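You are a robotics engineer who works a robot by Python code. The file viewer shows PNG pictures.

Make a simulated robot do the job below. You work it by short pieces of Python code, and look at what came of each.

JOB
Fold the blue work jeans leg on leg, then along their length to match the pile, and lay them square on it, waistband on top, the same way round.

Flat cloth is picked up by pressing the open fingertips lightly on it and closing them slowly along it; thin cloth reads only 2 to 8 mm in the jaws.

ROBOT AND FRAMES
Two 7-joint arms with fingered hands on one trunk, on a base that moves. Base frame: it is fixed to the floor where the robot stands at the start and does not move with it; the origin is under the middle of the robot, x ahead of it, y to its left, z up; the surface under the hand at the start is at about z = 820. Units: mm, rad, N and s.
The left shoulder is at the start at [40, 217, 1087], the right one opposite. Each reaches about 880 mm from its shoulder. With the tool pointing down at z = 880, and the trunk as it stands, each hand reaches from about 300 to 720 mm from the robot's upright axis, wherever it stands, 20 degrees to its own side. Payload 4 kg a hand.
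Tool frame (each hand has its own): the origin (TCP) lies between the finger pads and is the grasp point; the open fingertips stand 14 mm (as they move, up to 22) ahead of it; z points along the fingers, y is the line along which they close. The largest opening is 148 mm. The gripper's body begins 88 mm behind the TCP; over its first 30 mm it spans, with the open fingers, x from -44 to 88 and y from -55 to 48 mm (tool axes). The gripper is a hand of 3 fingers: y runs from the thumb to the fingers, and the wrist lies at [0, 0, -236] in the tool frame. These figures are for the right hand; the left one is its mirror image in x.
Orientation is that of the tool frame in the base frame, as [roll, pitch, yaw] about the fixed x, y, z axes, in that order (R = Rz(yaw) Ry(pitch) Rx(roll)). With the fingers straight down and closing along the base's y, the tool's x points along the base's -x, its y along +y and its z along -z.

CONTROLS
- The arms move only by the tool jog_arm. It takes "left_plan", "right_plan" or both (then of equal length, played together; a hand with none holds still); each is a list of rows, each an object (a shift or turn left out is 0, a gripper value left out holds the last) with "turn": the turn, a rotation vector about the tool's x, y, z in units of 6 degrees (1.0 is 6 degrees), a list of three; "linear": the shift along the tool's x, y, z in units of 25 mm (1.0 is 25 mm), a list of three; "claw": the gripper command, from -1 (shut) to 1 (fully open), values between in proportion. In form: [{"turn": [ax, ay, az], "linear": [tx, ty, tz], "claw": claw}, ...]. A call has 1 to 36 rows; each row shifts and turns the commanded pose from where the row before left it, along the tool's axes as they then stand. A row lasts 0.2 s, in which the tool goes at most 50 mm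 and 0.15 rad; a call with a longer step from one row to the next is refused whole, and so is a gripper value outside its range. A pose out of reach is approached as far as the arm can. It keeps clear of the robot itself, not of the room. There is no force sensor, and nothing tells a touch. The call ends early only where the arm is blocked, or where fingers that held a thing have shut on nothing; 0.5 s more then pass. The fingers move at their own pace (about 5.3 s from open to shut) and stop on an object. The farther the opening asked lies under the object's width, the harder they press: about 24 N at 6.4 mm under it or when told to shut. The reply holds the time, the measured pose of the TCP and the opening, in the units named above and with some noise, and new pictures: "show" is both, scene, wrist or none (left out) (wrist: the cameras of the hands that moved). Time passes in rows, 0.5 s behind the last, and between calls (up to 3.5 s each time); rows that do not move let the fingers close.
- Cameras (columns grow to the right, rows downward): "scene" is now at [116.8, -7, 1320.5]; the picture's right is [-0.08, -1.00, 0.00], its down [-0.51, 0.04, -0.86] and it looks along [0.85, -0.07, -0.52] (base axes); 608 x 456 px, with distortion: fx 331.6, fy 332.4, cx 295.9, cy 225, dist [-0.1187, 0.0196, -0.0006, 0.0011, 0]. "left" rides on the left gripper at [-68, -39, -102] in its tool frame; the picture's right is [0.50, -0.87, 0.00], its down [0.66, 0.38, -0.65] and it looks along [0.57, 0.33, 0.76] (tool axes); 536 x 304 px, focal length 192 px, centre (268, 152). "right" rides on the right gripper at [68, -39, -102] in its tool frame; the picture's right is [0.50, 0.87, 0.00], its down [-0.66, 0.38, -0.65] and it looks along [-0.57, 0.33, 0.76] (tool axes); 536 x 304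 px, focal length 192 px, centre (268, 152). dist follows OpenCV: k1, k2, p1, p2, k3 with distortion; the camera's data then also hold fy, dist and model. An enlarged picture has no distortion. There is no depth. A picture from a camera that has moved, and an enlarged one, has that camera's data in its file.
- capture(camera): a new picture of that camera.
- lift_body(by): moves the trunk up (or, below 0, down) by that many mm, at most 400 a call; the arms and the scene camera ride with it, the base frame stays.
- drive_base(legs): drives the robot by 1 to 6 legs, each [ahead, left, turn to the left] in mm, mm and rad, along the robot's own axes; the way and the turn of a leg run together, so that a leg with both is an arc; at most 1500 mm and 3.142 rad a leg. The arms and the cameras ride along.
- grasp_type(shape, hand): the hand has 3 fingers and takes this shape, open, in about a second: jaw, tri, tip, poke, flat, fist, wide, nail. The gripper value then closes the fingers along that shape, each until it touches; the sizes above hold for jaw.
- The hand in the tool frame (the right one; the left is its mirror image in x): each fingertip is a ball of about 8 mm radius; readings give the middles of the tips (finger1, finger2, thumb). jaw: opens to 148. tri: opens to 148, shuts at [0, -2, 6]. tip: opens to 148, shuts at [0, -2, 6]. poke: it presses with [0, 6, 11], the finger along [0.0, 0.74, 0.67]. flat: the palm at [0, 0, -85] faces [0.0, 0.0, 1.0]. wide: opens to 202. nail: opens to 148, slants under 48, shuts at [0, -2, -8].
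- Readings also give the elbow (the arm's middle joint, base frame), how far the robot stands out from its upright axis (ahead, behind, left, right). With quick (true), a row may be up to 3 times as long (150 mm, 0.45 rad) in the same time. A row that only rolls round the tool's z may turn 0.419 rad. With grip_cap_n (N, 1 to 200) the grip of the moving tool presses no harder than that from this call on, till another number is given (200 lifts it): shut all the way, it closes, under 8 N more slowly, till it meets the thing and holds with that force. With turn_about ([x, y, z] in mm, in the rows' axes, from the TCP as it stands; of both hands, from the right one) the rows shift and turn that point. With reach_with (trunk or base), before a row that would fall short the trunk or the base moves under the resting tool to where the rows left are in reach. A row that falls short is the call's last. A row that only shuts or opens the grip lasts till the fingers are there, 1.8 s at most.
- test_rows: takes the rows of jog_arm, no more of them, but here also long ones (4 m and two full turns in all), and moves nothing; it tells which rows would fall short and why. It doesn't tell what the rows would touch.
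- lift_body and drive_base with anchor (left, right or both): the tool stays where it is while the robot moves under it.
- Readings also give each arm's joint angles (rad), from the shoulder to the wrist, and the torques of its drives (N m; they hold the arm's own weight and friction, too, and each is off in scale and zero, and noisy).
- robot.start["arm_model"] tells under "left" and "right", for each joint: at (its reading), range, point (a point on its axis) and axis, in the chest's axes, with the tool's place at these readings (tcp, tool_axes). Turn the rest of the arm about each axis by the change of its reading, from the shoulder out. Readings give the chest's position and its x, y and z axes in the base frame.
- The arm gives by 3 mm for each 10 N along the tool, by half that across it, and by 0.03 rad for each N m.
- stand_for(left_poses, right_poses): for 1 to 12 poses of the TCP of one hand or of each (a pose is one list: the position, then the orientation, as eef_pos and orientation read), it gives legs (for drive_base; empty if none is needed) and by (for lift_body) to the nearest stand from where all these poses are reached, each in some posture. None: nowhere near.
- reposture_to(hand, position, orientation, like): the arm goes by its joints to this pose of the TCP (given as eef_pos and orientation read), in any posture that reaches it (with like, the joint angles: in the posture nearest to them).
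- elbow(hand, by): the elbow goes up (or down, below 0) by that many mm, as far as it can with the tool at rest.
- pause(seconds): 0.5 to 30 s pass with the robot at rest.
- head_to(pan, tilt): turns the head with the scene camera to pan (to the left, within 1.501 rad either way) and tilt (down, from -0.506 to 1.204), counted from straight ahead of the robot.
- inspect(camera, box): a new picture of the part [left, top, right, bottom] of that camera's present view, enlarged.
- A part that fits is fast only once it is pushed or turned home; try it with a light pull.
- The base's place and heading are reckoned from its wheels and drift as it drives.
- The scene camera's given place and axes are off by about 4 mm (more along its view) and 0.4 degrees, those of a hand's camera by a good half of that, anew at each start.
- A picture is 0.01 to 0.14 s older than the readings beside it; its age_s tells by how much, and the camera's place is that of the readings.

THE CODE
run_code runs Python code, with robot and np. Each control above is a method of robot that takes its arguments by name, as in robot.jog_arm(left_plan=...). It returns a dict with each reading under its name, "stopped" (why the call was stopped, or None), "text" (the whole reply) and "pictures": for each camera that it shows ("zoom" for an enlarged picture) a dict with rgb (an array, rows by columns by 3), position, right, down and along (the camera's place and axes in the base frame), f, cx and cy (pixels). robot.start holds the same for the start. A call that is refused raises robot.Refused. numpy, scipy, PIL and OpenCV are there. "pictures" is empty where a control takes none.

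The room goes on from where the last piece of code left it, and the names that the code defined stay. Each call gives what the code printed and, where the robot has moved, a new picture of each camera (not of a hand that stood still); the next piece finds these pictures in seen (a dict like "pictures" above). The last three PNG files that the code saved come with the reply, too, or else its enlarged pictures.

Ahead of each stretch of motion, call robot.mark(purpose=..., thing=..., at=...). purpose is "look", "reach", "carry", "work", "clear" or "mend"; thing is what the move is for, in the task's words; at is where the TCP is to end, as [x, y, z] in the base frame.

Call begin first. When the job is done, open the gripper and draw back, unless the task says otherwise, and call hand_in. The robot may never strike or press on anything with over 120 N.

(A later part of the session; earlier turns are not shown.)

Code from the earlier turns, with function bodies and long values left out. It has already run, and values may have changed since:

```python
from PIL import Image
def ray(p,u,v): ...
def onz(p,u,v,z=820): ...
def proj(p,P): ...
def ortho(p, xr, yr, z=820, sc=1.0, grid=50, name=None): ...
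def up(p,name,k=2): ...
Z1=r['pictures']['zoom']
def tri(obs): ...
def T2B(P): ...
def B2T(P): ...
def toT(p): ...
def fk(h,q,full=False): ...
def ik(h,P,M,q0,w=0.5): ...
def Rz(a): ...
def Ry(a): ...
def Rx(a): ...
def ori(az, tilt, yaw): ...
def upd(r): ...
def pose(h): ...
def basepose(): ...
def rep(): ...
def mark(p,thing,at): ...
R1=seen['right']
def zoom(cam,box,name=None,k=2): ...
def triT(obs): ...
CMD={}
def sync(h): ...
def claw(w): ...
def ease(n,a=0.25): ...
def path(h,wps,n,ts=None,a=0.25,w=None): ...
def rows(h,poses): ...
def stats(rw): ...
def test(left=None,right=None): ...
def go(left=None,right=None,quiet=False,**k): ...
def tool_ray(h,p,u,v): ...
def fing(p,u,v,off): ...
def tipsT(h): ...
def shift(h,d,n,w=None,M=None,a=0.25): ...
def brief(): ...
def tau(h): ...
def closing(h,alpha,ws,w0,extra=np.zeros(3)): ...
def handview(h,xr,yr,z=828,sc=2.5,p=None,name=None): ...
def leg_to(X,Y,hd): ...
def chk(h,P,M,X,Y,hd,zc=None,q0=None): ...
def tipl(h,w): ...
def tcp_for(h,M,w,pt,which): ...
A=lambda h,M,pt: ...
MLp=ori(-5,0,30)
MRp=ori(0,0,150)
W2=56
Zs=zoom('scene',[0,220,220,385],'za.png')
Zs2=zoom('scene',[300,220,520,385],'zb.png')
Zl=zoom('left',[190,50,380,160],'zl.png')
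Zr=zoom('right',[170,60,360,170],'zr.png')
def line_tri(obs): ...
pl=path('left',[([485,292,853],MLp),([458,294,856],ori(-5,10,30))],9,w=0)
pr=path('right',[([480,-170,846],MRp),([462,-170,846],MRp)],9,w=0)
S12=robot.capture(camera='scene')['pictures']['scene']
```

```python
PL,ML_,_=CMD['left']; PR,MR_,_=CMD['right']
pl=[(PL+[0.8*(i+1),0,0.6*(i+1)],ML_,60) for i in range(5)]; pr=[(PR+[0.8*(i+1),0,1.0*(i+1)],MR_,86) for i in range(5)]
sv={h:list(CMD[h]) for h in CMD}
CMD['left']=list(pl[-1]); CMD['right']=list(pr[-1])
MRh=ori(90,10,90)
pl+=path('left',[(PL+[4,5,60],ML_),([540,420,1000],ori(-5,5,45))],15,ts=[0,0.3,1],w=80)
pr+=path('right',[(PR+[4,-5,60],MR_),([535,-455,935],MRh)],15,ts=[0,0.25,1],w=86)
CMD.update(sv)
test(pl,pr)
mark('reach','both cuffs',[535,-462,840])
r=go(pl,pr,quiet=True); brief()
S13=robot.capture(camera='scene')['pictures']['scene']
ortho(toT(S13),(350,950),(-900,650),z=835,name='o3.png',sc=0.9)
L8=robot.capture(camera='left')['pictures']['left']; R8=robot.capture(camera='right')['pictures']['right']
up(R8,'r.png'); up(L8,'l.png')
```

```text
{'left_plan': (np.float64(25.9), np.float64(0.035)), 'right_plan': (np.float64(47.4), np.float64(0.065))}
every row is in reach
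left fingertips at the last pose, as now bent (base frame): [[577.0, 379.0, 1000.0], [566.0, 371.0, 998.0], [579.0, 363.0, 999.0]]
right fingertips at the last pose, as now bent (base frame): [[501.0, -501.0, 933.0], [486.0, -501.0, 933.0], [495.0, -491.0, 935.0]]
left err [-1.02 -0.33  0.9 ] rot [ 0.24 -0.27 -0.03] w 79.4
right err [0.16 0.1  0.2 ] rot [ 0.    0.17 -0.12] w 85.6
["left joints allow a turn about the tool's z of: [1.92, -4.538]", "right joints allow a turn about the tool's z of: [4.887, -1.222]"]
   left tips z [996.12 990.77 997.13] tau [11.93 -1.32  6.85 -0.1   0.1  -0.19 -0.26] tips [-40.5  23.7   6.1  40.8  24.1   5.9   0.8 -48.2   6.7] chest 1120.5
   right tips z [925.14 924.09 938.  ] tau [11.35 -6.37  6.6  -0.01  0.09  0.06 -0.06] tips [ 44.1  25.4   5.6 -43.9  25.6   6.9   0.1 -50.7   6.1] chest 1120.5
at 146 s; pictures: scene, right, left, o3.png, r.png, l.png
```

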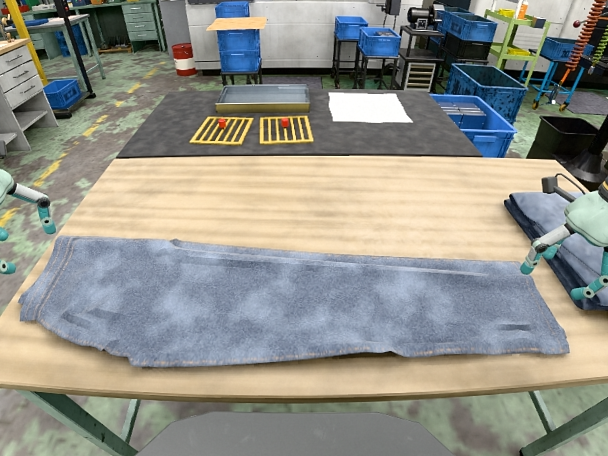

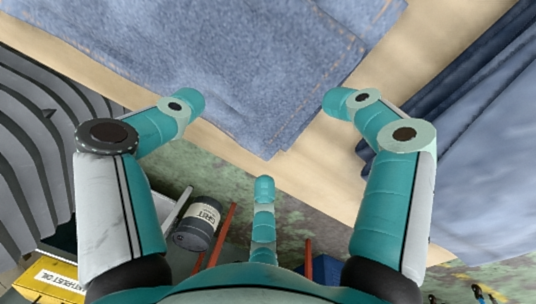

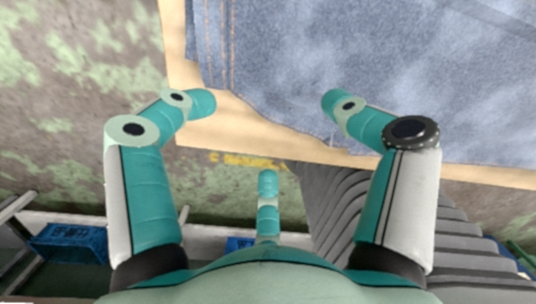

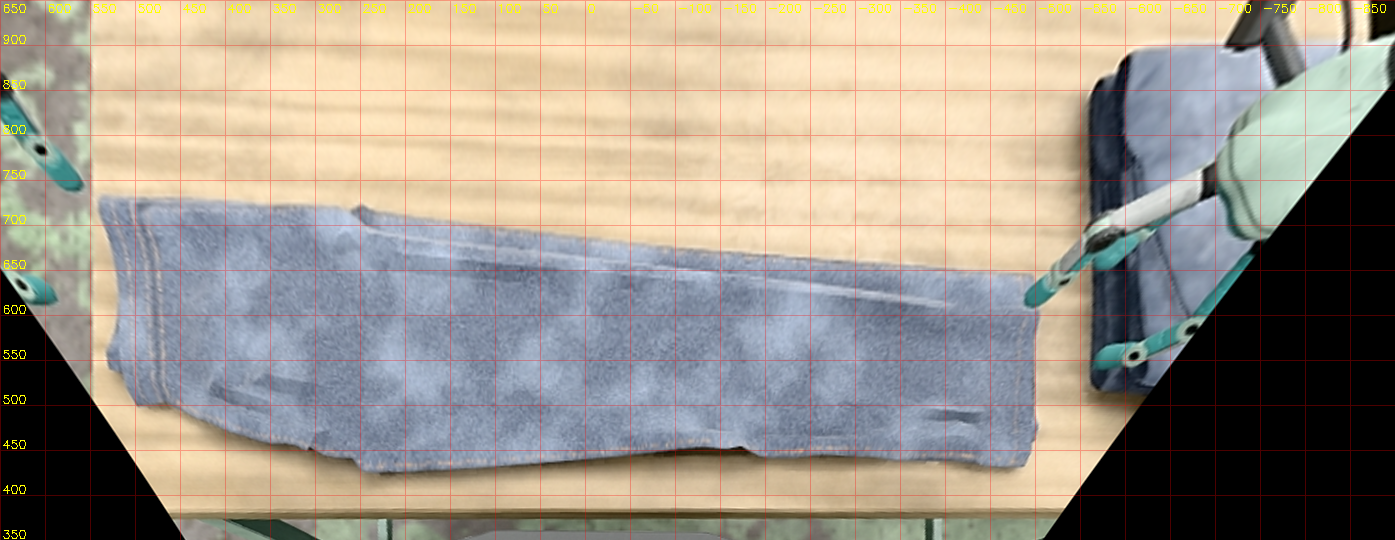

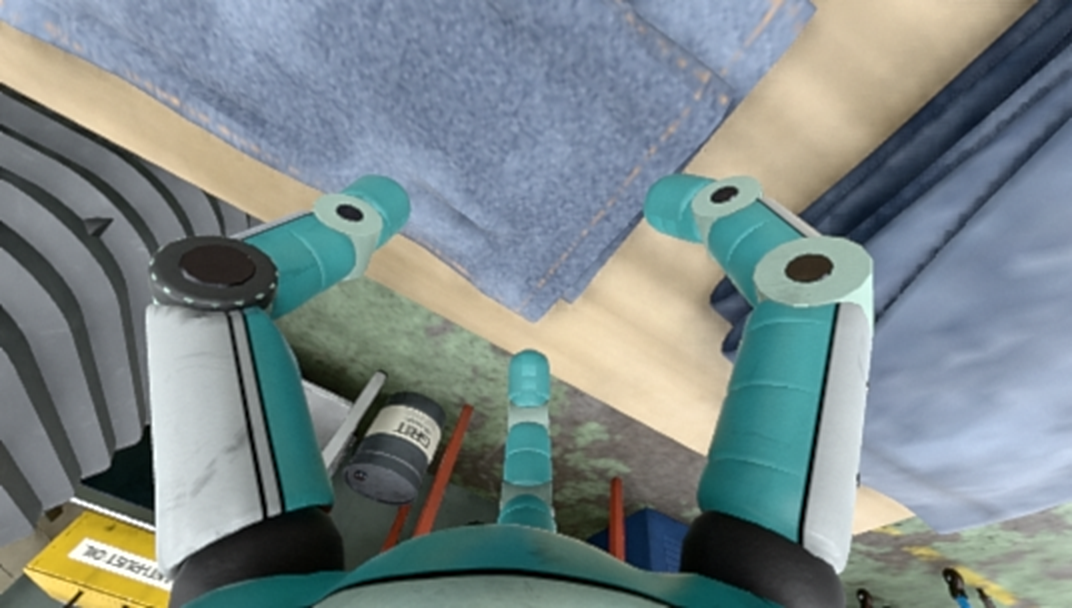

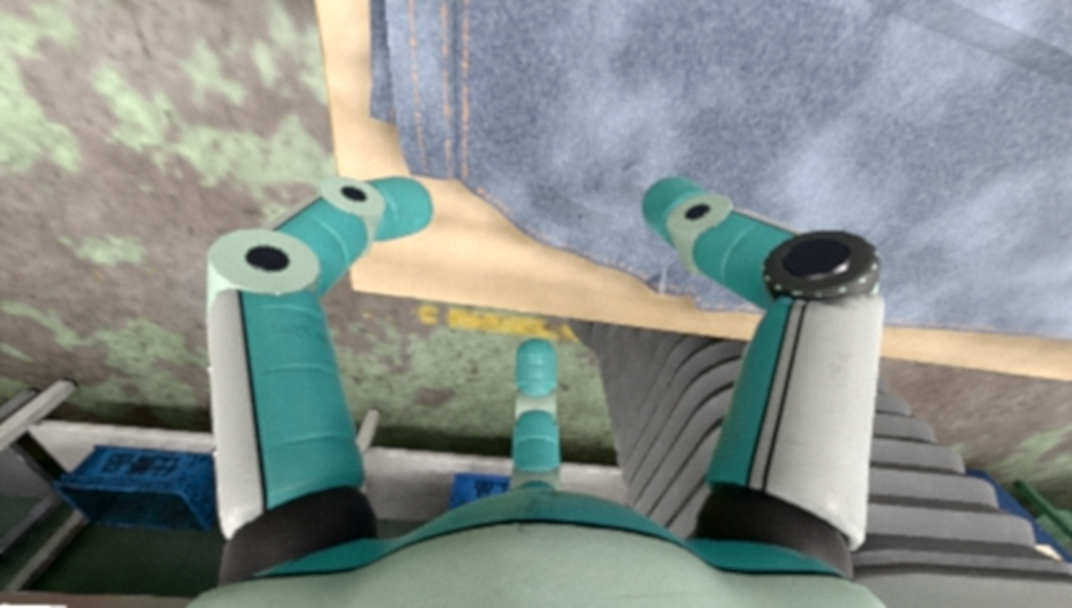

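```python
Za=zoom('scene',[130,215,330,305],'za.png'); Zb=zoom('scene',[350,230,550,320],'zb.png')
a=handview('right',(400,700),(-620,-300),z=835,sc=2,p=R8); b=handview('left',(400,760),(160,580),z=835,sc=600/360,p=L8)
Image.fromarray(np.hstack([b,a])).save('o.png')
```

```text
at 146 s; pictures: za.png, zb.png, o.png
```

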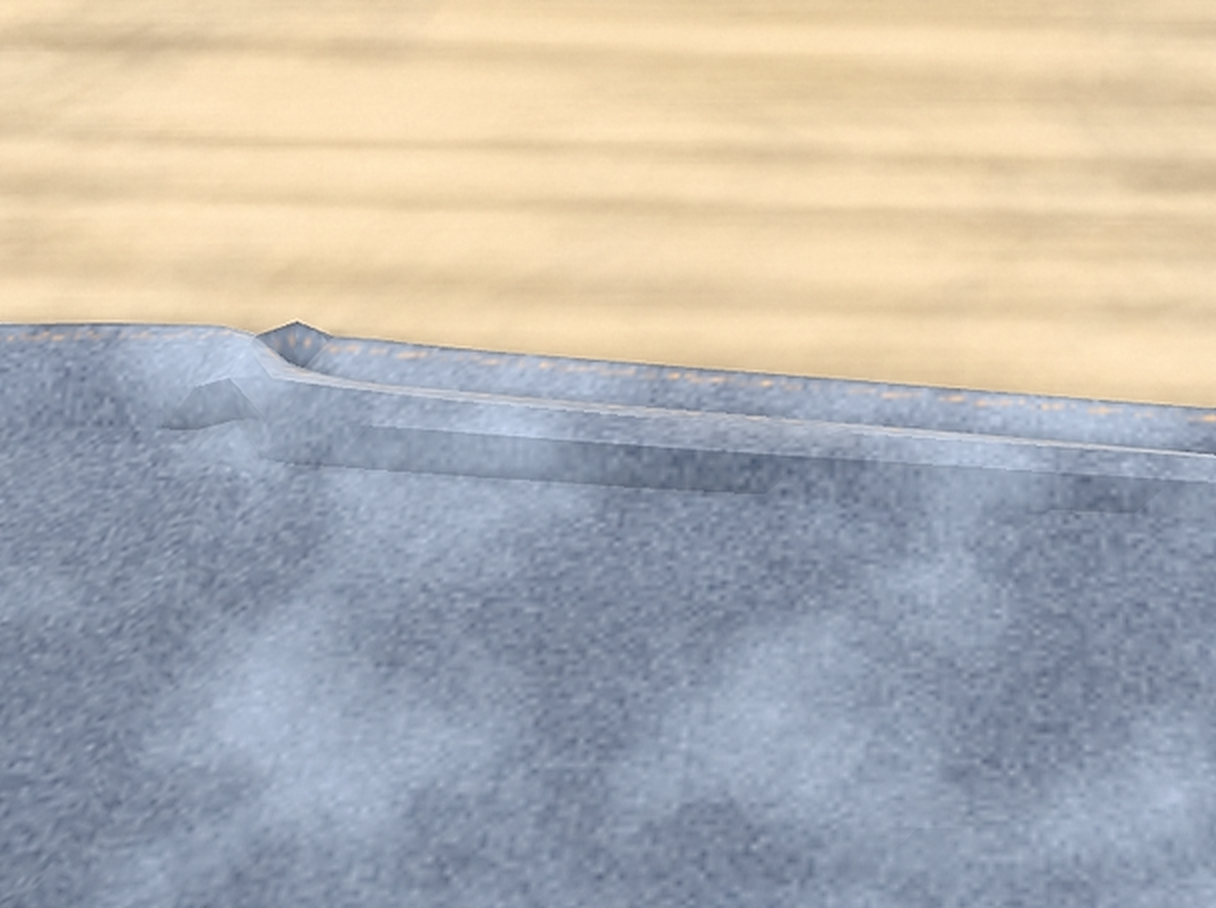

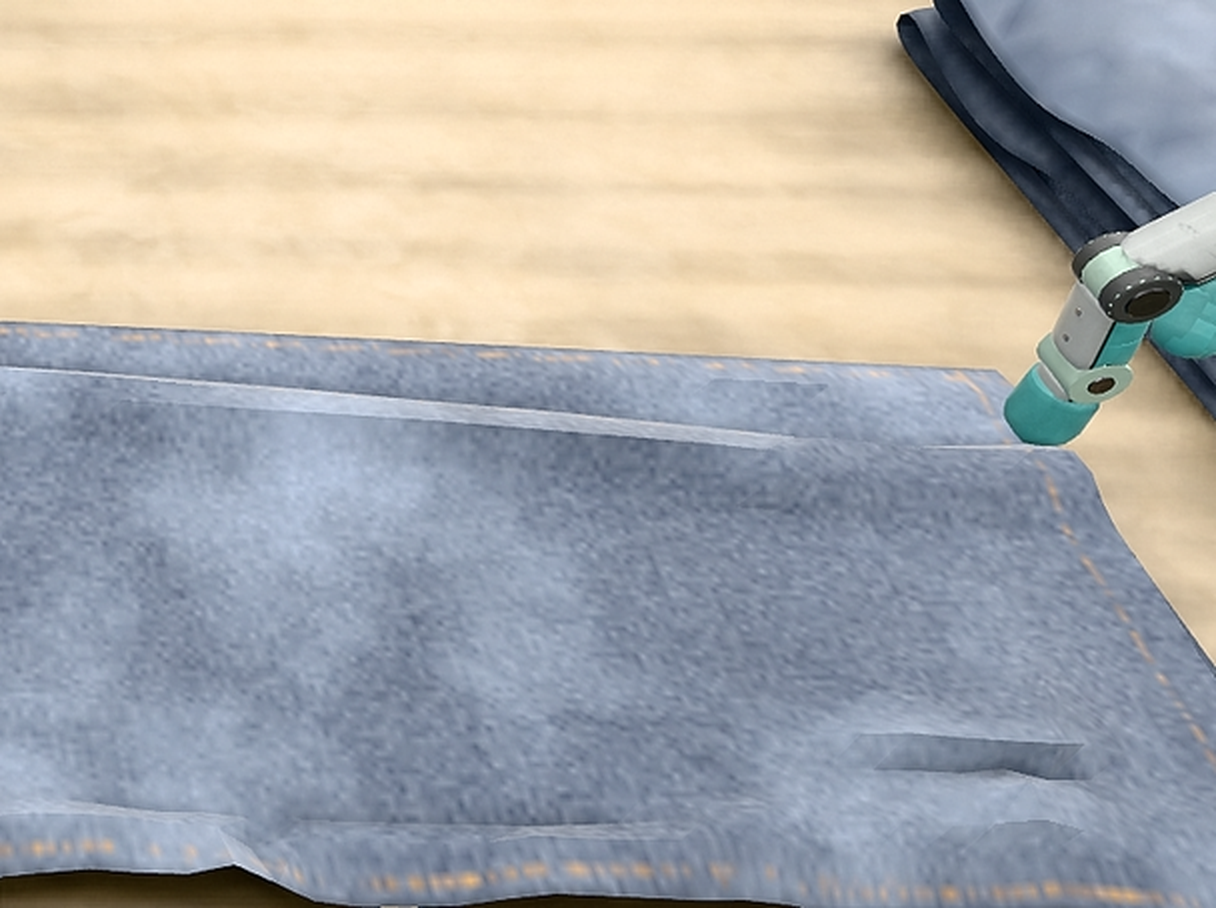

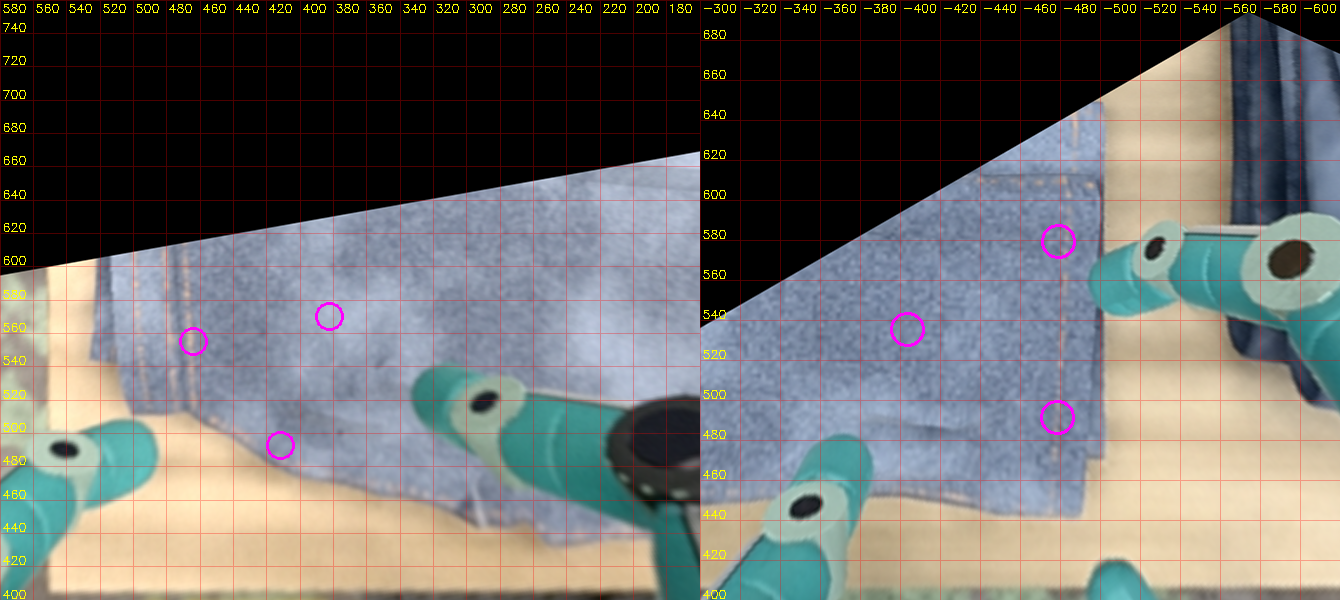

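```python
MLi=ori(-8,0,90); MRi=ori(114,0,90); W3=50
pl=path('left',[([640,170,900],MLi),([648,140,842.5],MLi)],14,ts=[0,0.72,1],w=W3)
pr=path('right',[([590,-365,890],MRi),([596,-355,842],MRi)],14,ts=[0,0.72,1],w=W3)
test(pl,pr)
mark('mend','inner seam of the top leg',[648,140,842])
r=go(pl,pr,quiet=True); brief()
a=handview('left',(560,760),(20,260),z=836,sc=2.8,p=robot.capture(camera='left')['pictures']['left']); b=handview('right',(500,700),(-480,-240),z=836,sc=2.8,p=robot.capture(camera='right')['pictures']['right'])
Image.fromarray(np.hstack([a,b])).save('o.png')
```

```text
{'left_plan': (np.float64(47.0), np.float64(0.097)), 'right_plan': (np.float64(18.3), np.float64(0.06))}
every row is in reach
left fingertips at the last pose, as now bent (base frame): [[643.0, 130.0, 837.0], [625.0, 50.0, 836.0], [705.0, 74.0, 837.0]]
right fingertips at the last pose, as now bent (base frame): [[613.0, -414.0, 836.0], [531.0, -443.0, 836.0], [547.0, -356.0, 836.0]]
left err [-0.07  0.5  -0.1 ] rot [ 0.16 -0.11 -0.04] w 50.2
right err [ 0.09 -0.88 -0.3 ] rot [ 0.08  0.04 -0.12] w 51.0
["left joints allow a turn about the tool's z of: [3.316, -3.142]", "right joints allow a turn about the tool's z of: [5.236, -1.222]"]
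   left tips z [836.06 835.99 837.05] tau [19.07  2.75  6.94  1.65  0.12 -0.1  -0.37] tips [-27.   16.1   6.4  28.   17.3   6.3   0.3 -32.5   5.4] chest 1120.1
   right tips z [837.58 835.68 835.85] tau [14.81 -1.81  6.18  0.2  -0.02  0.08 -0.05] tips [ 27.9  15.5   4.1 -27.5  15.7   6.    0.7 -32.3   5.9] chest 1120.1
at 150 s; pictures: scene, right, left, o.png
```

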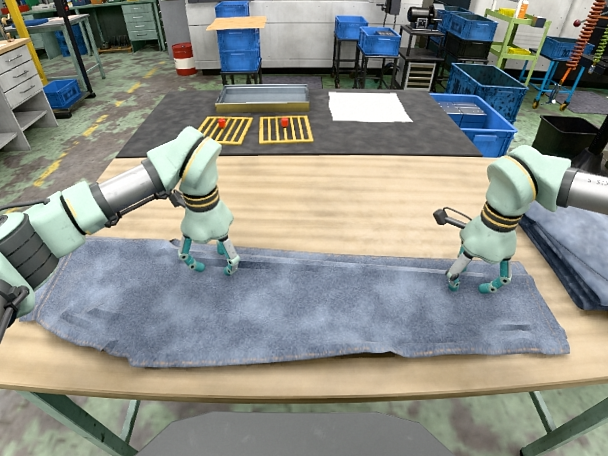

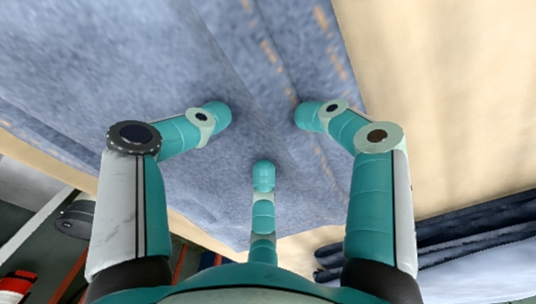

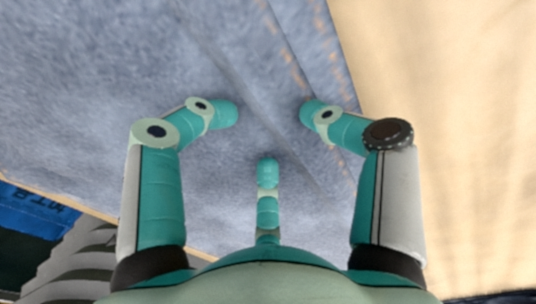

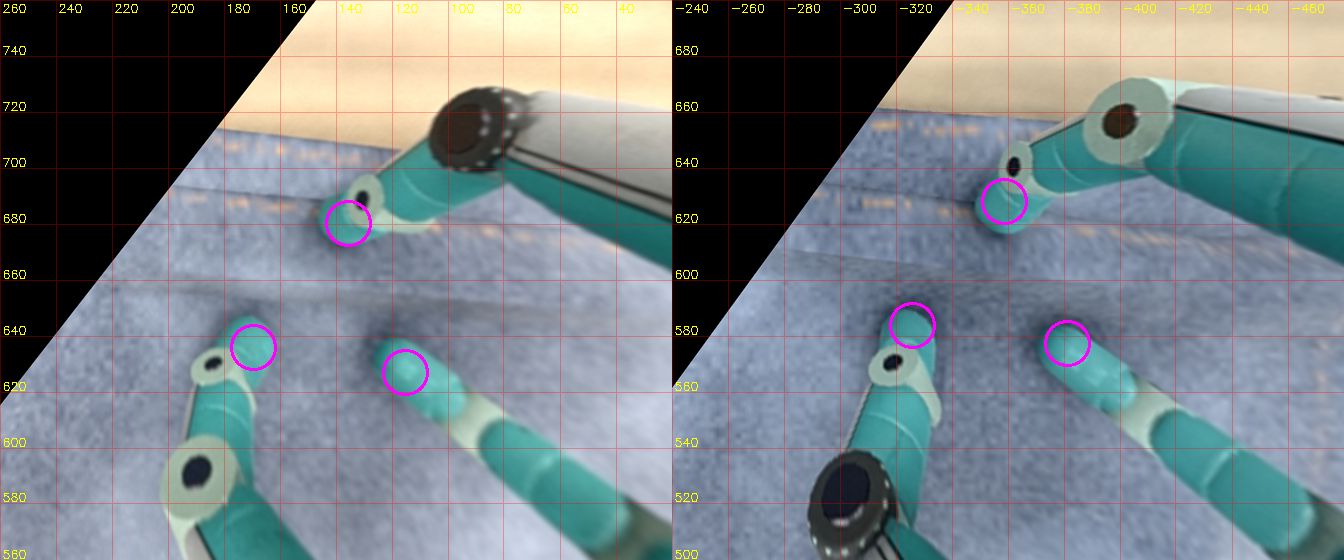

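```python
pl=path('left',[([649,140,840.8],MLi),([664,139,840.8],MLi)],6,ts=[0,0.3,1],w=W3)
pr=path('right',[([597,-355,840.8],MRi),([612,-356,840.8],MRi)],6,ts=[0,0.3,1],w=W3)
r=go(pl,pr,quiet=True); brief()
a=handview('left',(560,760),(20,260),z=836,sc=2.8,p=robot.capture(camera='left')['pictures']['left']); b=handview('right',(500,700),(-480,-240),z=836,sc=2.8,p=robot.capture(camera='right')['pictures']['right'])
Image.fromarray(np.hstack([a,b])).save('o.png')
ortho(toT(robot.capture(camera='scene')['pictures']['scene']),(350,950),(-900,650),z=835,name='o3.png',sc=0.9);
```

```text
left err [0.19 0.27 0.6 ] rot [ 0.27 -0.13 -0.04] w 50.0
right err [-0.63 -0.08  0.5 ] rot [ 0.08  0.04 -0.12] w 49.4
["left joints allow a turn about the tool's z of: [3.316, -3.142]", "right joints allow a turn about the tool's z of: [5.236, -1.222]"]
   left tips z [835.62 835.43 836.05] tau [19.92  1.54  6.47  1.68  0.02 -0.14 -0.29] tips [-28.9  16.4   5.9  29.   17.    5.8   0.3 -32.5   5.4] chest 1120.1
   right tips z [837.18 835.47 835.45] tau [15.79 -1.98  6.32  0.03 -0.27 -0.18 -0.05] tips [ 27.9  15.5   4.1 -28.8  16.7   5.8   0.7 -32.3   5.9] chest 1120.1
at 152 s; pictures: scene, right, left, o.png, o3.png
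```

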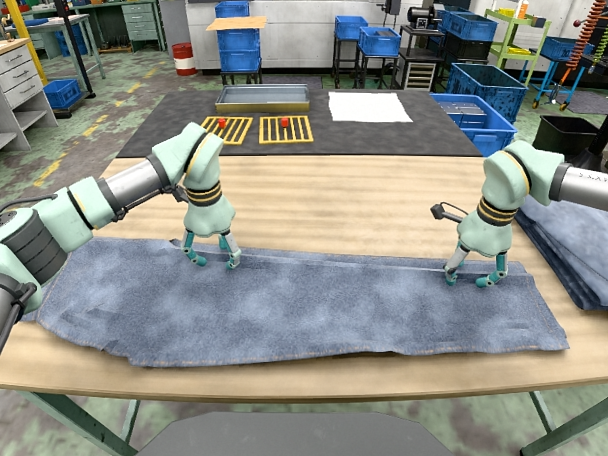

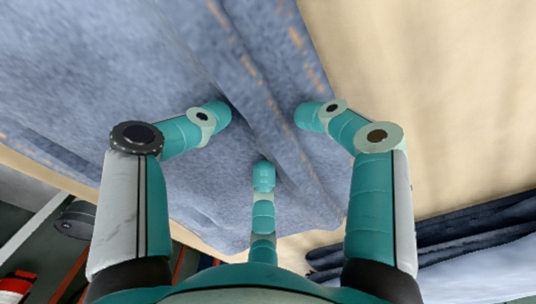

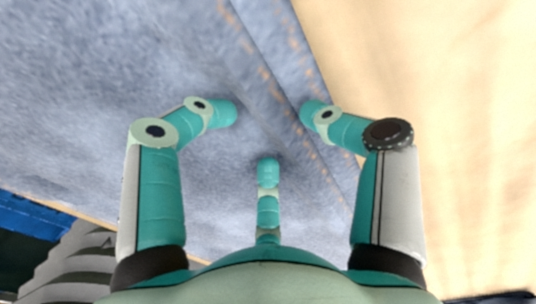

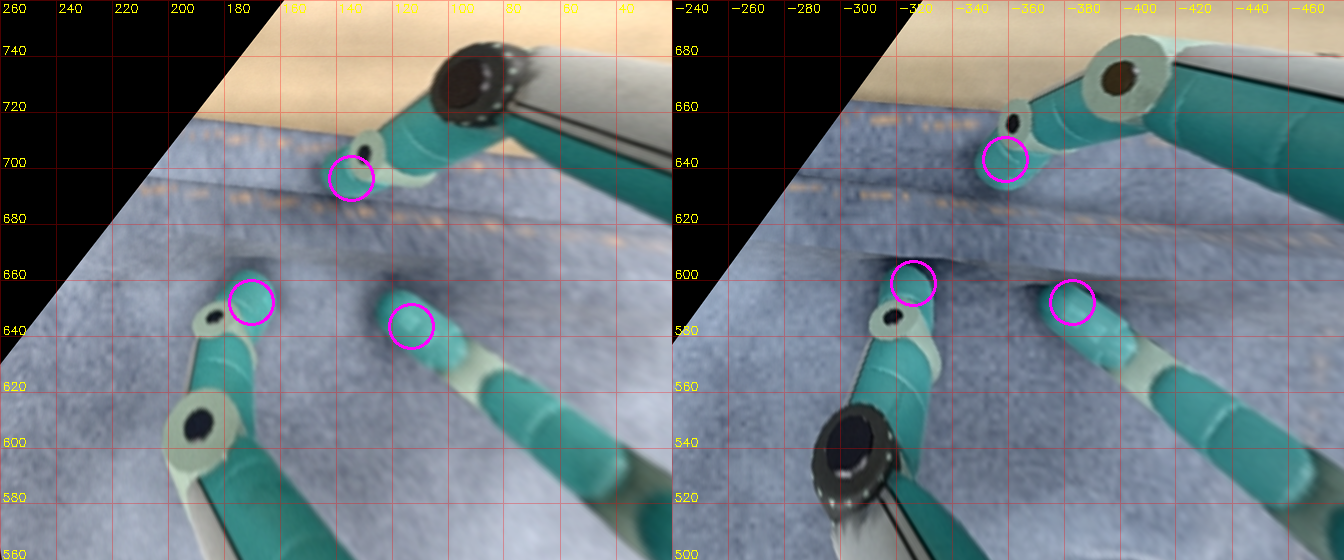

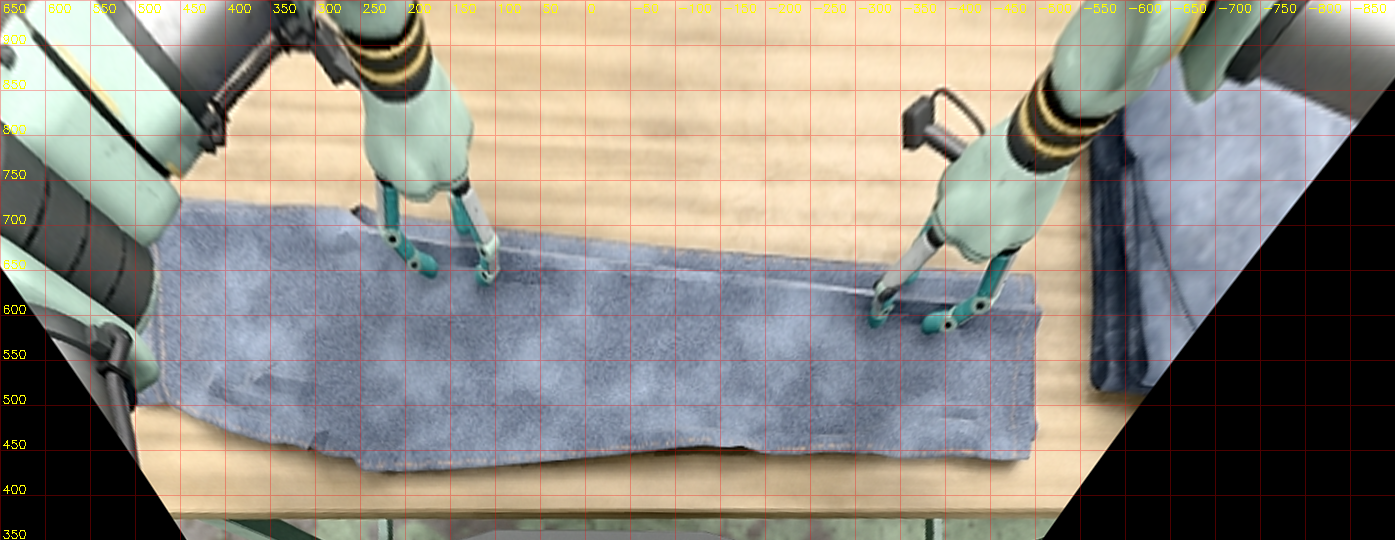

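```python
ws=(44,38,32,26,20,14,0,0)
pl=[(CMD['left'][0]+[1.2*(i+1),-0.15*(i+1),0.2*(i+1)],MLi,w) for i,w in enumerate(ws)]
pr=[(CMD['right'][0]+[1.0*(i+1),-0.1*(i+1),0.2*(i+1)],MRi,w) for i,w in enumerate(ws)]
r=go(pl,pr,quiet=True); brief()
r=go(shift('left',[10,-1,14],4,w=0),shift('right',[12,-1,14],4,w=0),quiet=True); brief()
a=handview('left',(560,760),(20,260),z=836,sc=2.8,p=robot.capture(camera='left')['pictures']['left']); b=handview('right',(500,700),(-480,-240),z=836,sc=2.8,p=robot.capture(camera='right')['pictures']['right'])
Image.fromarray(np.hstack([a,b])).save('o.png')
ortho(toT(robot.capture(camera='scene')['pictures']['scene']),(350,950),(-900,650),z=835,name='o3.png',sc=0.9);
```

```text
left err [0.54 0.11 0.1 ] rot [ 0.27 -0.13 -0.04] w 0.0
right err [-0.25  0.02  0.2 ] rot [ 0.08  0.04 -0.12] w 8.6
["left joints allow a turn about the tool's z of: [3.142, -3.142]", "right joints allow a turn about the tool's z of: [5.236, -1.222]"]
   left tips z [837.03 835.06 836.11] tau [20.46  1.31  6.56  1.75  0.07 -0.04 -0.31] tips [-6.7  4.8  5.5  7.4  3.   7.4 -0.1 -6.9  6.4] chest 1120.1
   right tips z [840.7  840.2  838.91] tau [16.12 -2.44  6.29 -0.34 -0.14 -0.04 -0.06] tips [ 5.5  2.1  1.9 -5.5  2.4  2.4 -0.2 -7.1  3.7] chest 1120.1
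left err [ 0.73  0.47 -0.2 ] rot [ 0.27 -0.13 -0.04] w 0.0
right err [-0.02  0.06 -0.2 ] rot [ 0.08  0.04 -0.12] w 0.0
STOPPED stopped in row 4 (right hand): the held thing left the tool; the commanded pose is now the measured one
["left joints allow a turn about the tool's z of: [3.142, -3.142]", "right joints allow a turn about the tool's z of: [5.236, -1.047]", 'stopped in row 4 (right hand): the held thing left the tool; the commanded pose is now the measured one']
   left tips z [849.13 847.26 849.81] tau [20.83  1.33  6.38  1.87  0.01 -0.03 -0.27] tips [-7.3  4.   7.1  7.1  4.2  8.9 -0.1 -6.9  6.4] chest 1120.1
   right tips z [849.19 849.29 849.21] tau [16.47 -2.58  6.24 -0.27 -0.11  0.07  0.  ] tips [ 7.9  3.8  7.  -7.7  4.2  6.9 -0.2 -7.3  7. ] chest 1120.1
at 156 s; pictures: scene, right, left, o.png, o3.png
```

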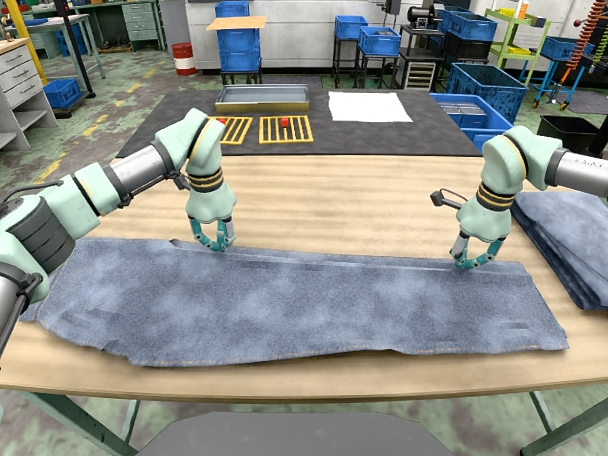

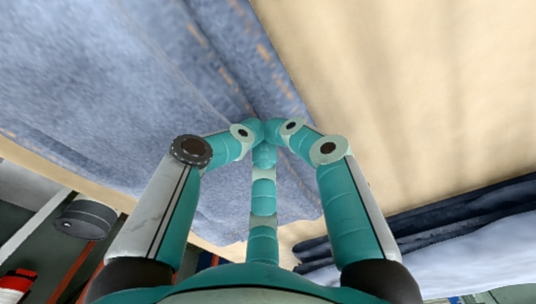

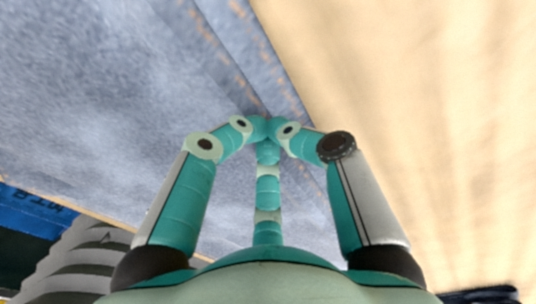

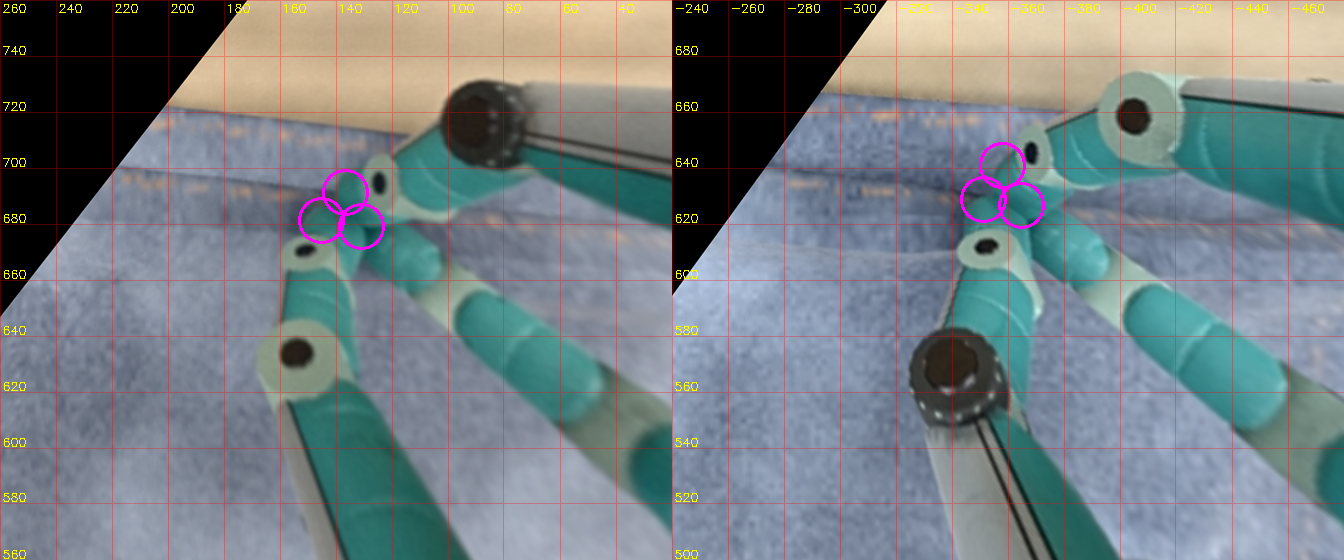

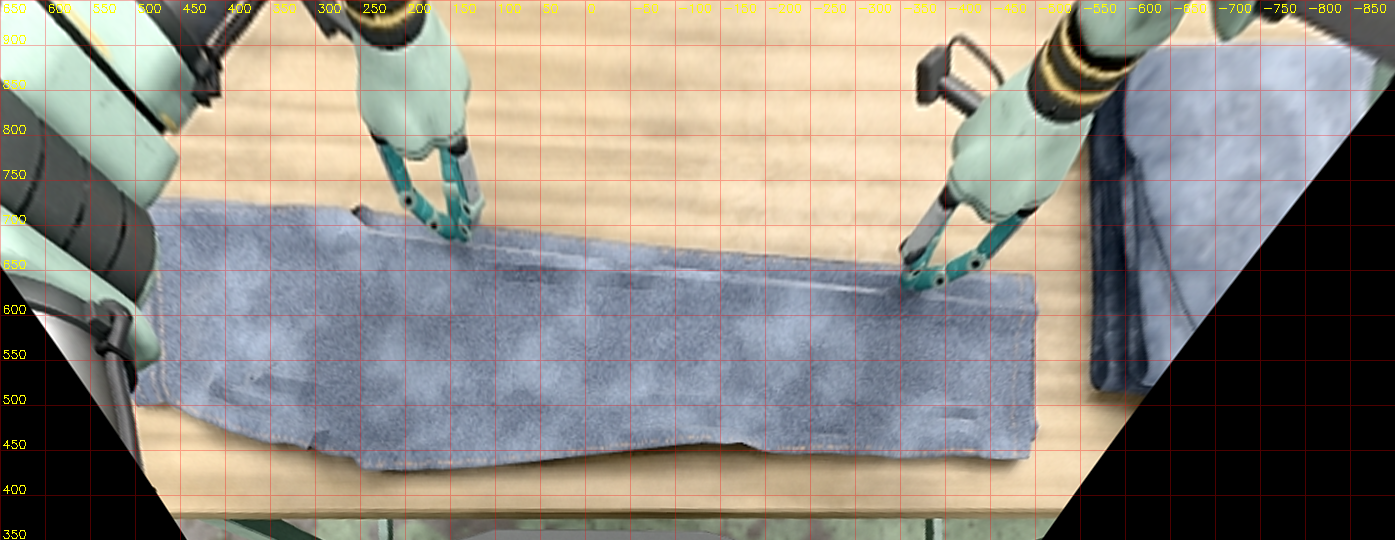

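```python
sync('left');sync('right')
pl=path('left',[([672,138,850],MLi),([671,138,839.3],MLi)],5,w=0)
pr=path('right',[([617,-357,850],MRi),([616,-357,839.3],MRi)],5,w=0)
r=go(pl,pr,quiet=True); brief()
r=go(shift('left',[20,-2,0],5),shift('right',[22,-2,0],5),quiet=True); brief()
a=handview('left',(560,760),(20,260),z=836,sc=2.8,p=robot.capture(camera='left')['pictures']['left']); b=handview('right',(500,700),(-480,-240),z=836,sc=2.8,p=robot.capture(camera='right')['pictures']['right'])
Image.fromarray(np.hstack([a,b])).save('o.png')
ortho(toT(robot.capture(camera='scene')['pictures']['scene']),(350,950),(-900,650),z=835,name='o3.png',sc=0.9);
```

```text
left err [-0.62  0.49  1.2 ] rot [ 0.14 -0.23 -0.04] w 0.0
right err [-0.46  0.27  0.8 ] rot [ 0.13 -0.07 -0.12] w 0.0
["left joints allow a turn about the tool's z of: [3.142, -3.142]", "right joints allow a turn about the tool's z of: [5.236, -1.222]"]
   left tips z [833.9  833.27 833.81] tau [18.67  1.87  5.56  1.35  0.08  0.13 -0.38] tips [-4.8  3.4  6.6  5.4  3.3  7.2 -0.1 -3.6  6.7] chest 1120.1
   right tips z [834.6  833.28 834.41] tau [14.39 -2.35  5.85  0.11 -0.31 -0.17 -0.01] tips [ 4.5  3.8  5.5 -4.7  4.1  6.8 -0.6 -4.8  5.7] chest 1120.1
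left err [-1.87  0.27  1.4 ] rot [ 0.18  0.07 -0.04] w 0.0
right err [-0.74  0.5   1.1 ] rot [ 0.19  0.08 -0.12] w 0.0
["left joints allow a turn about the tool's z of: [3.142, -3.142]", "right joints allow a turn about the tool's z of: [5.236, -1.047]"]
   left tips z [834.12 832.89 833.99] tau [19.83  1.21  5.82  1.12 -0.39 -0.67 -0.3 ] tips [-4.8  3.4  6.6  5.4  5.2  7.8 -0.1 -3.6  6.7] chest 1120.1
   right tips z [834.89 833.59 834.72] tau [15.86 -1.37  6.01 -0.16 -0.32 -0.32 -0.01] tips [ 4.5  3.8  5.5 -4.7  4.1  6.8 -0.6 -4.8  5.7] chest 1120.1
at 160 s; pictures: scene, right, left, o.png, o3.png
```

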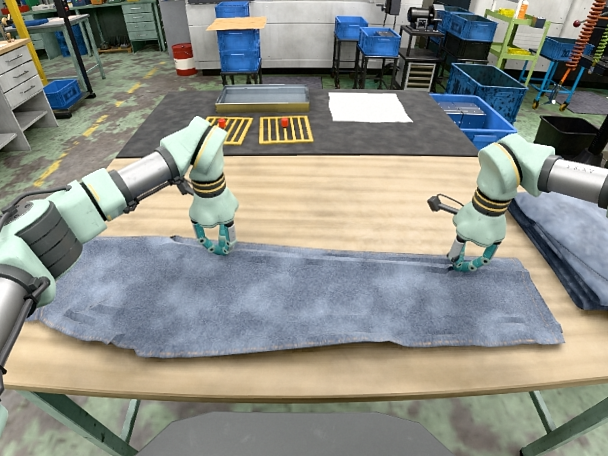

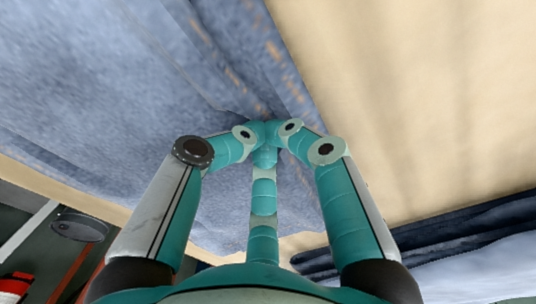

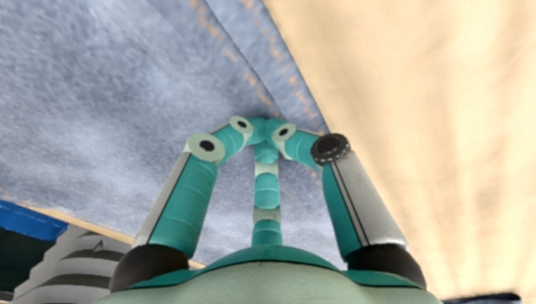

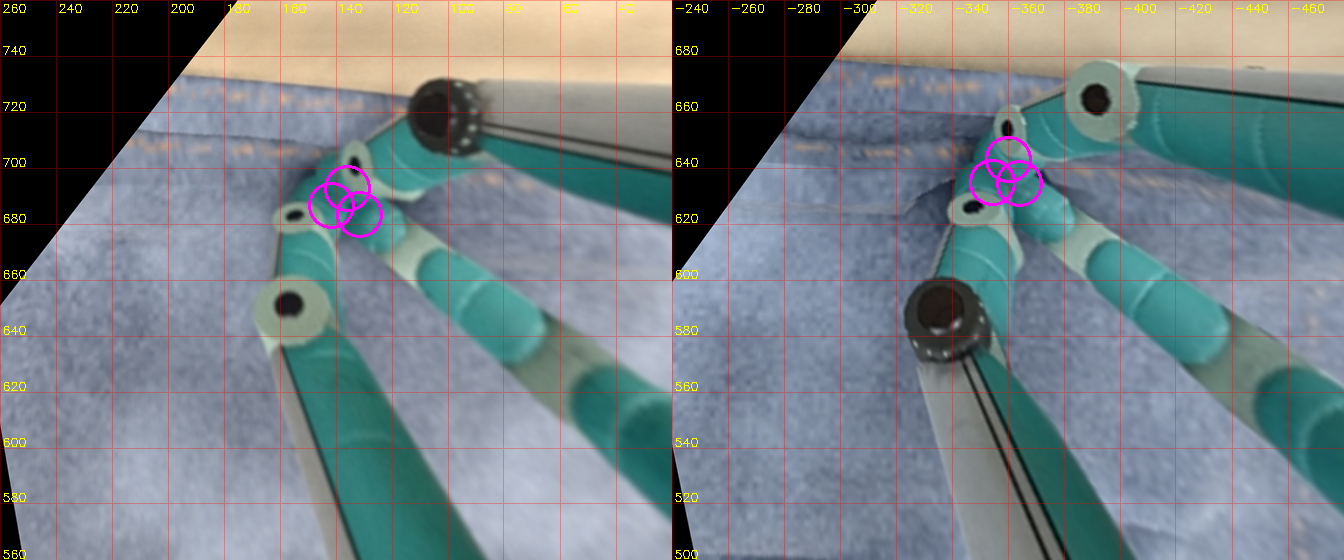

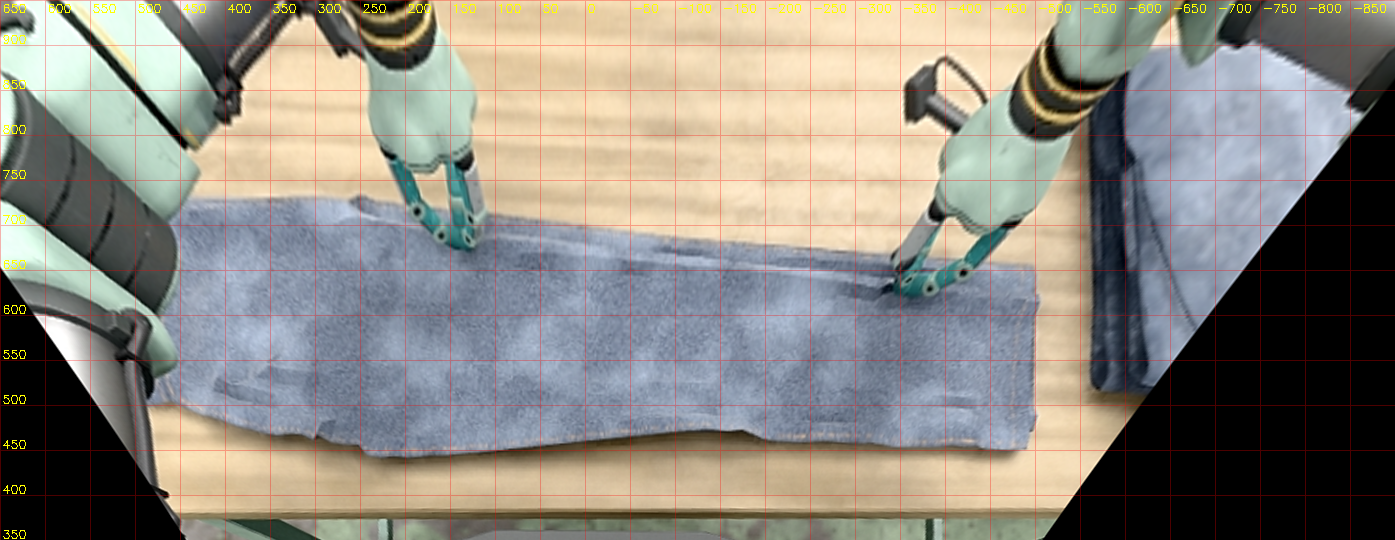

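```python
Zp=zoom('scene',[490,180,608,320],'zp.png')
print('near fold low',triT([(Z1,638/2,742/2),(R8,712/2,298/2)]))
print('near fold top',triT([(Z1,700/2,675/2),(R8,724/2,350/2)]))
for nm,(u,v) in dict(farlow=(76,388),fartop=(84,342),fartop2=(110,318),farright=(500,192),wbL=(893,657),wbL_low=(838,726),wbR=(1088,555),hip=(690,258),nearlow=(635,750),neartop=(700,686)).items():
    print(nm,[B2T(onz(Z1,u/2,v/2,z))[:2] for z in (825,835,850,862,875)])
up(R1,'r1.png')
```

```text
near fold low (array([ 522.76, -575.66,  829.53]), [2.4, 2.4])
near fold top (array([ 510.6 , -589.21,  858.69]), [2.6, 2.6])
farlow [array([ 871.91, -581.64]), array([ 856.08, -570.85]), array([ 832.33, -554.67]), array([ 813.32, -541.72]), array([ 792.74, -527.69])]
fartop [array([ 907.46, -611.33]), array([ 890.9 , -599.93]), array([ 866.06, -582.84]), array([ 846.18, -569.16]), array([ 824.66, -554.35])]
fartop2 [array([ 920.66, -635.94]), array([ 903.83, -624.04]), array([ 878.58, -606.2 ]), array([ 858.39, -591.92]), array([ 836.51, -576.45])]
farright [array([ 916.62, -889.62]), array([ 899.87, -872.54]), array([ 874.75, -846.93]), array([ 854.65, -826.44]), array([ 832.88, -804.24])]
wbL [array([ 505.89, -699.5 ]), array([ 497.53, -686.31]), array([ 484.98, -666.51]), array([ 474.95, -650.68]), array([ 464.07, -633.52])]
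wbL_low [array([ 489.78, -648.07]), array([ 481.75, -635.92]), array([ 469.7, -617.7]), array([ 460.05, -603.13]), array([ 449.61, -587.34])]
wbR [array([ 504.32, -820.62]), array([ 495.99, -804.95]), array([ 483.49, -781.45]), array([ 473.5 , -762.65]), array([ 462.66, -742.28])]
hip [array([ 797.26, -907.09]), array([ 782.95, -889.66]), array([ 761.48, -863.51]), array([ 744.31, -842.59]), array([ 725.71, -819.92])]
nearlow [array([ 524.68, -579.5 ]), array([ 515.93, -568.75]), array([ 502.81, -552.63]), array([ 492.31, -539.74]), array([ 480.94, -525.77])]
neartop [array([ 537.56, -627.67]), array([ 528.55, -615.94]), array([ 515.03, -598.35]), array([ 504.22, -584.27]), array([ 492.51, -569.03])]
at 162 s; pictures: zp.png, r1.png
```

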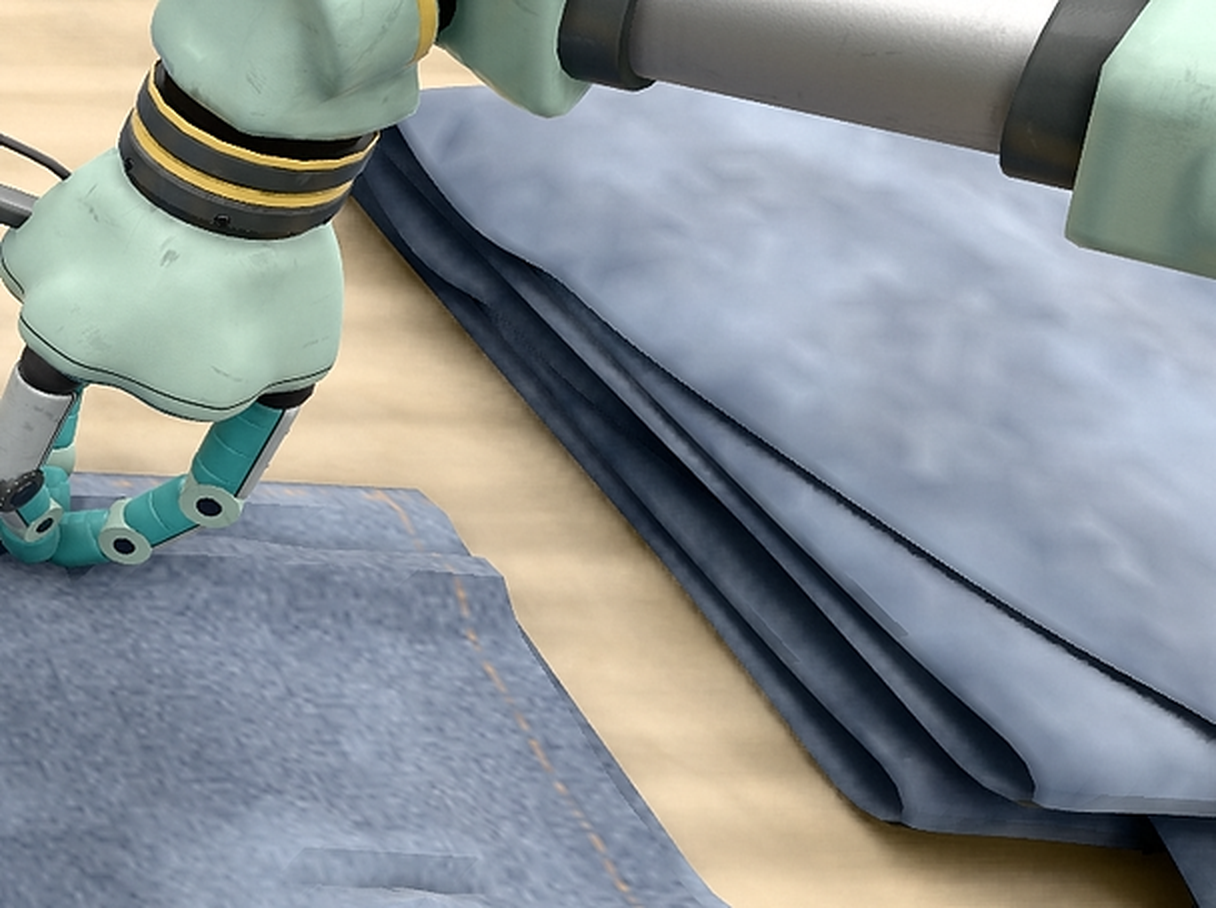

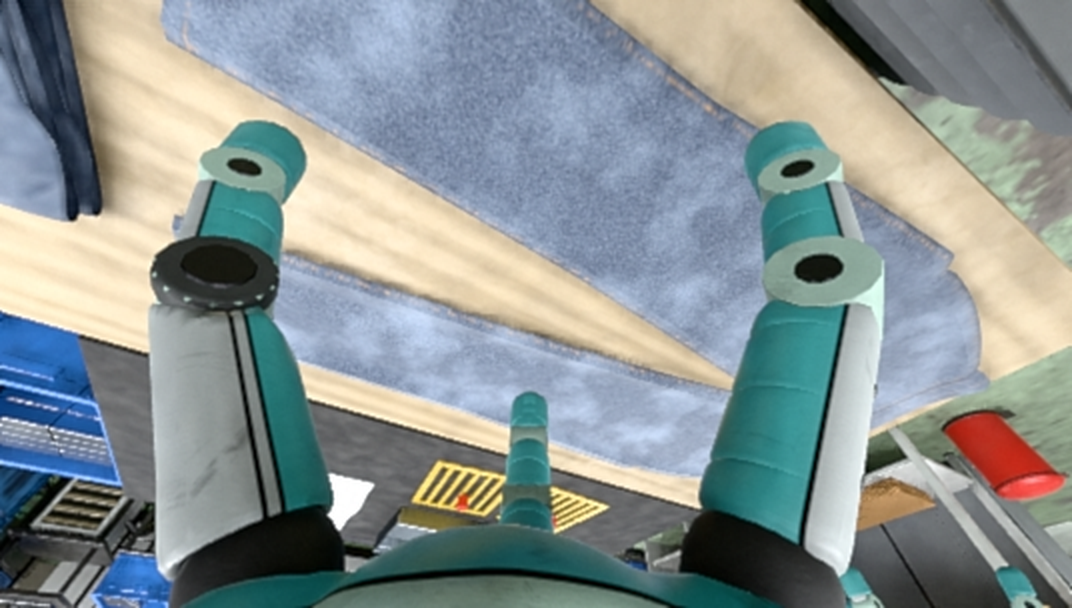

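```python
print(triT([(Z1,78/2,388/2),(R1,100/2,212/2)]),triT([(Z1,90/2,335/2),(R1,72/2,218/2)]))
MRh=ori(90,9,90); WH=86
n=16
pl=path('left',[(CMD['left'][0]+[0,0,45],MLi),([560,430,960],ori(-8,0,75))],n,ts=[0,0.25,1],w=[0,0]+[70]*(n-2))
pr=path('right',[(CMD['right'][0]+[-2,-2,32],MRi),(tcp_for('right',MRh,WH,[552,-486,868],(0,1)),MRh)],n,ts=[0,0.3,1],w=[0,0]+[WH]*(n-2))
test(pl,pr)
mark('reach','both cuffs',tcp_for('right',MRh,WH,[552,-486,834],(0,1)))
r=go(pl,pr,quiet=True); brief(); print(tipsT('right'))
handview('right',(400,700),(-620,-300),z=830,sc=2.5,p=robot.capture(camera='right')['pictures']['right'],name='o.png')
ortho(toT(robot.capture(camera='scene')['pictures']['scene']),(350,950),(-900,650),z=835,name='o3.png',sc=0.9);
```

```text
(array([ 834.62, -557.27,  848.22]), [0.0, 0.0]) (array([ 819.89, -553.75,  880.15]), [0.4, 0.4])
{'left_plan': (np.float64(51.0), np.float64(0.029)), 'right_plan': (np.float64(21.1), np.float64(0.053))}
every row is in reach
left fingertips at the last pose, as now bent (base frame): [[593.0, 387.0, 952.0], [587.0, 379.0, 951.0], [597.0, 379.0, 952.0]]
right fingertips at the last pose, as now bent (base frame): [[516.0, -510.0, 872.0], [506.0, -509.0, 872.0], [511.0, -500.0, 873.0]]
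Traceback (most recent call last):
  File "code65", line 9, in <module>
    r=go(pl,pr,quiet=True); brief(); print(tipsT('right'))
  File "code12", line 36, in go
    r=upd(robot.jog_arm(**kw,**k)); LOG.append(r)
          ~~~~~~~~~~~~~^^^^^^^^^^
Refused: row 12 steps farther than a row can; nothing moved
at 165 s; pictures: scene
```

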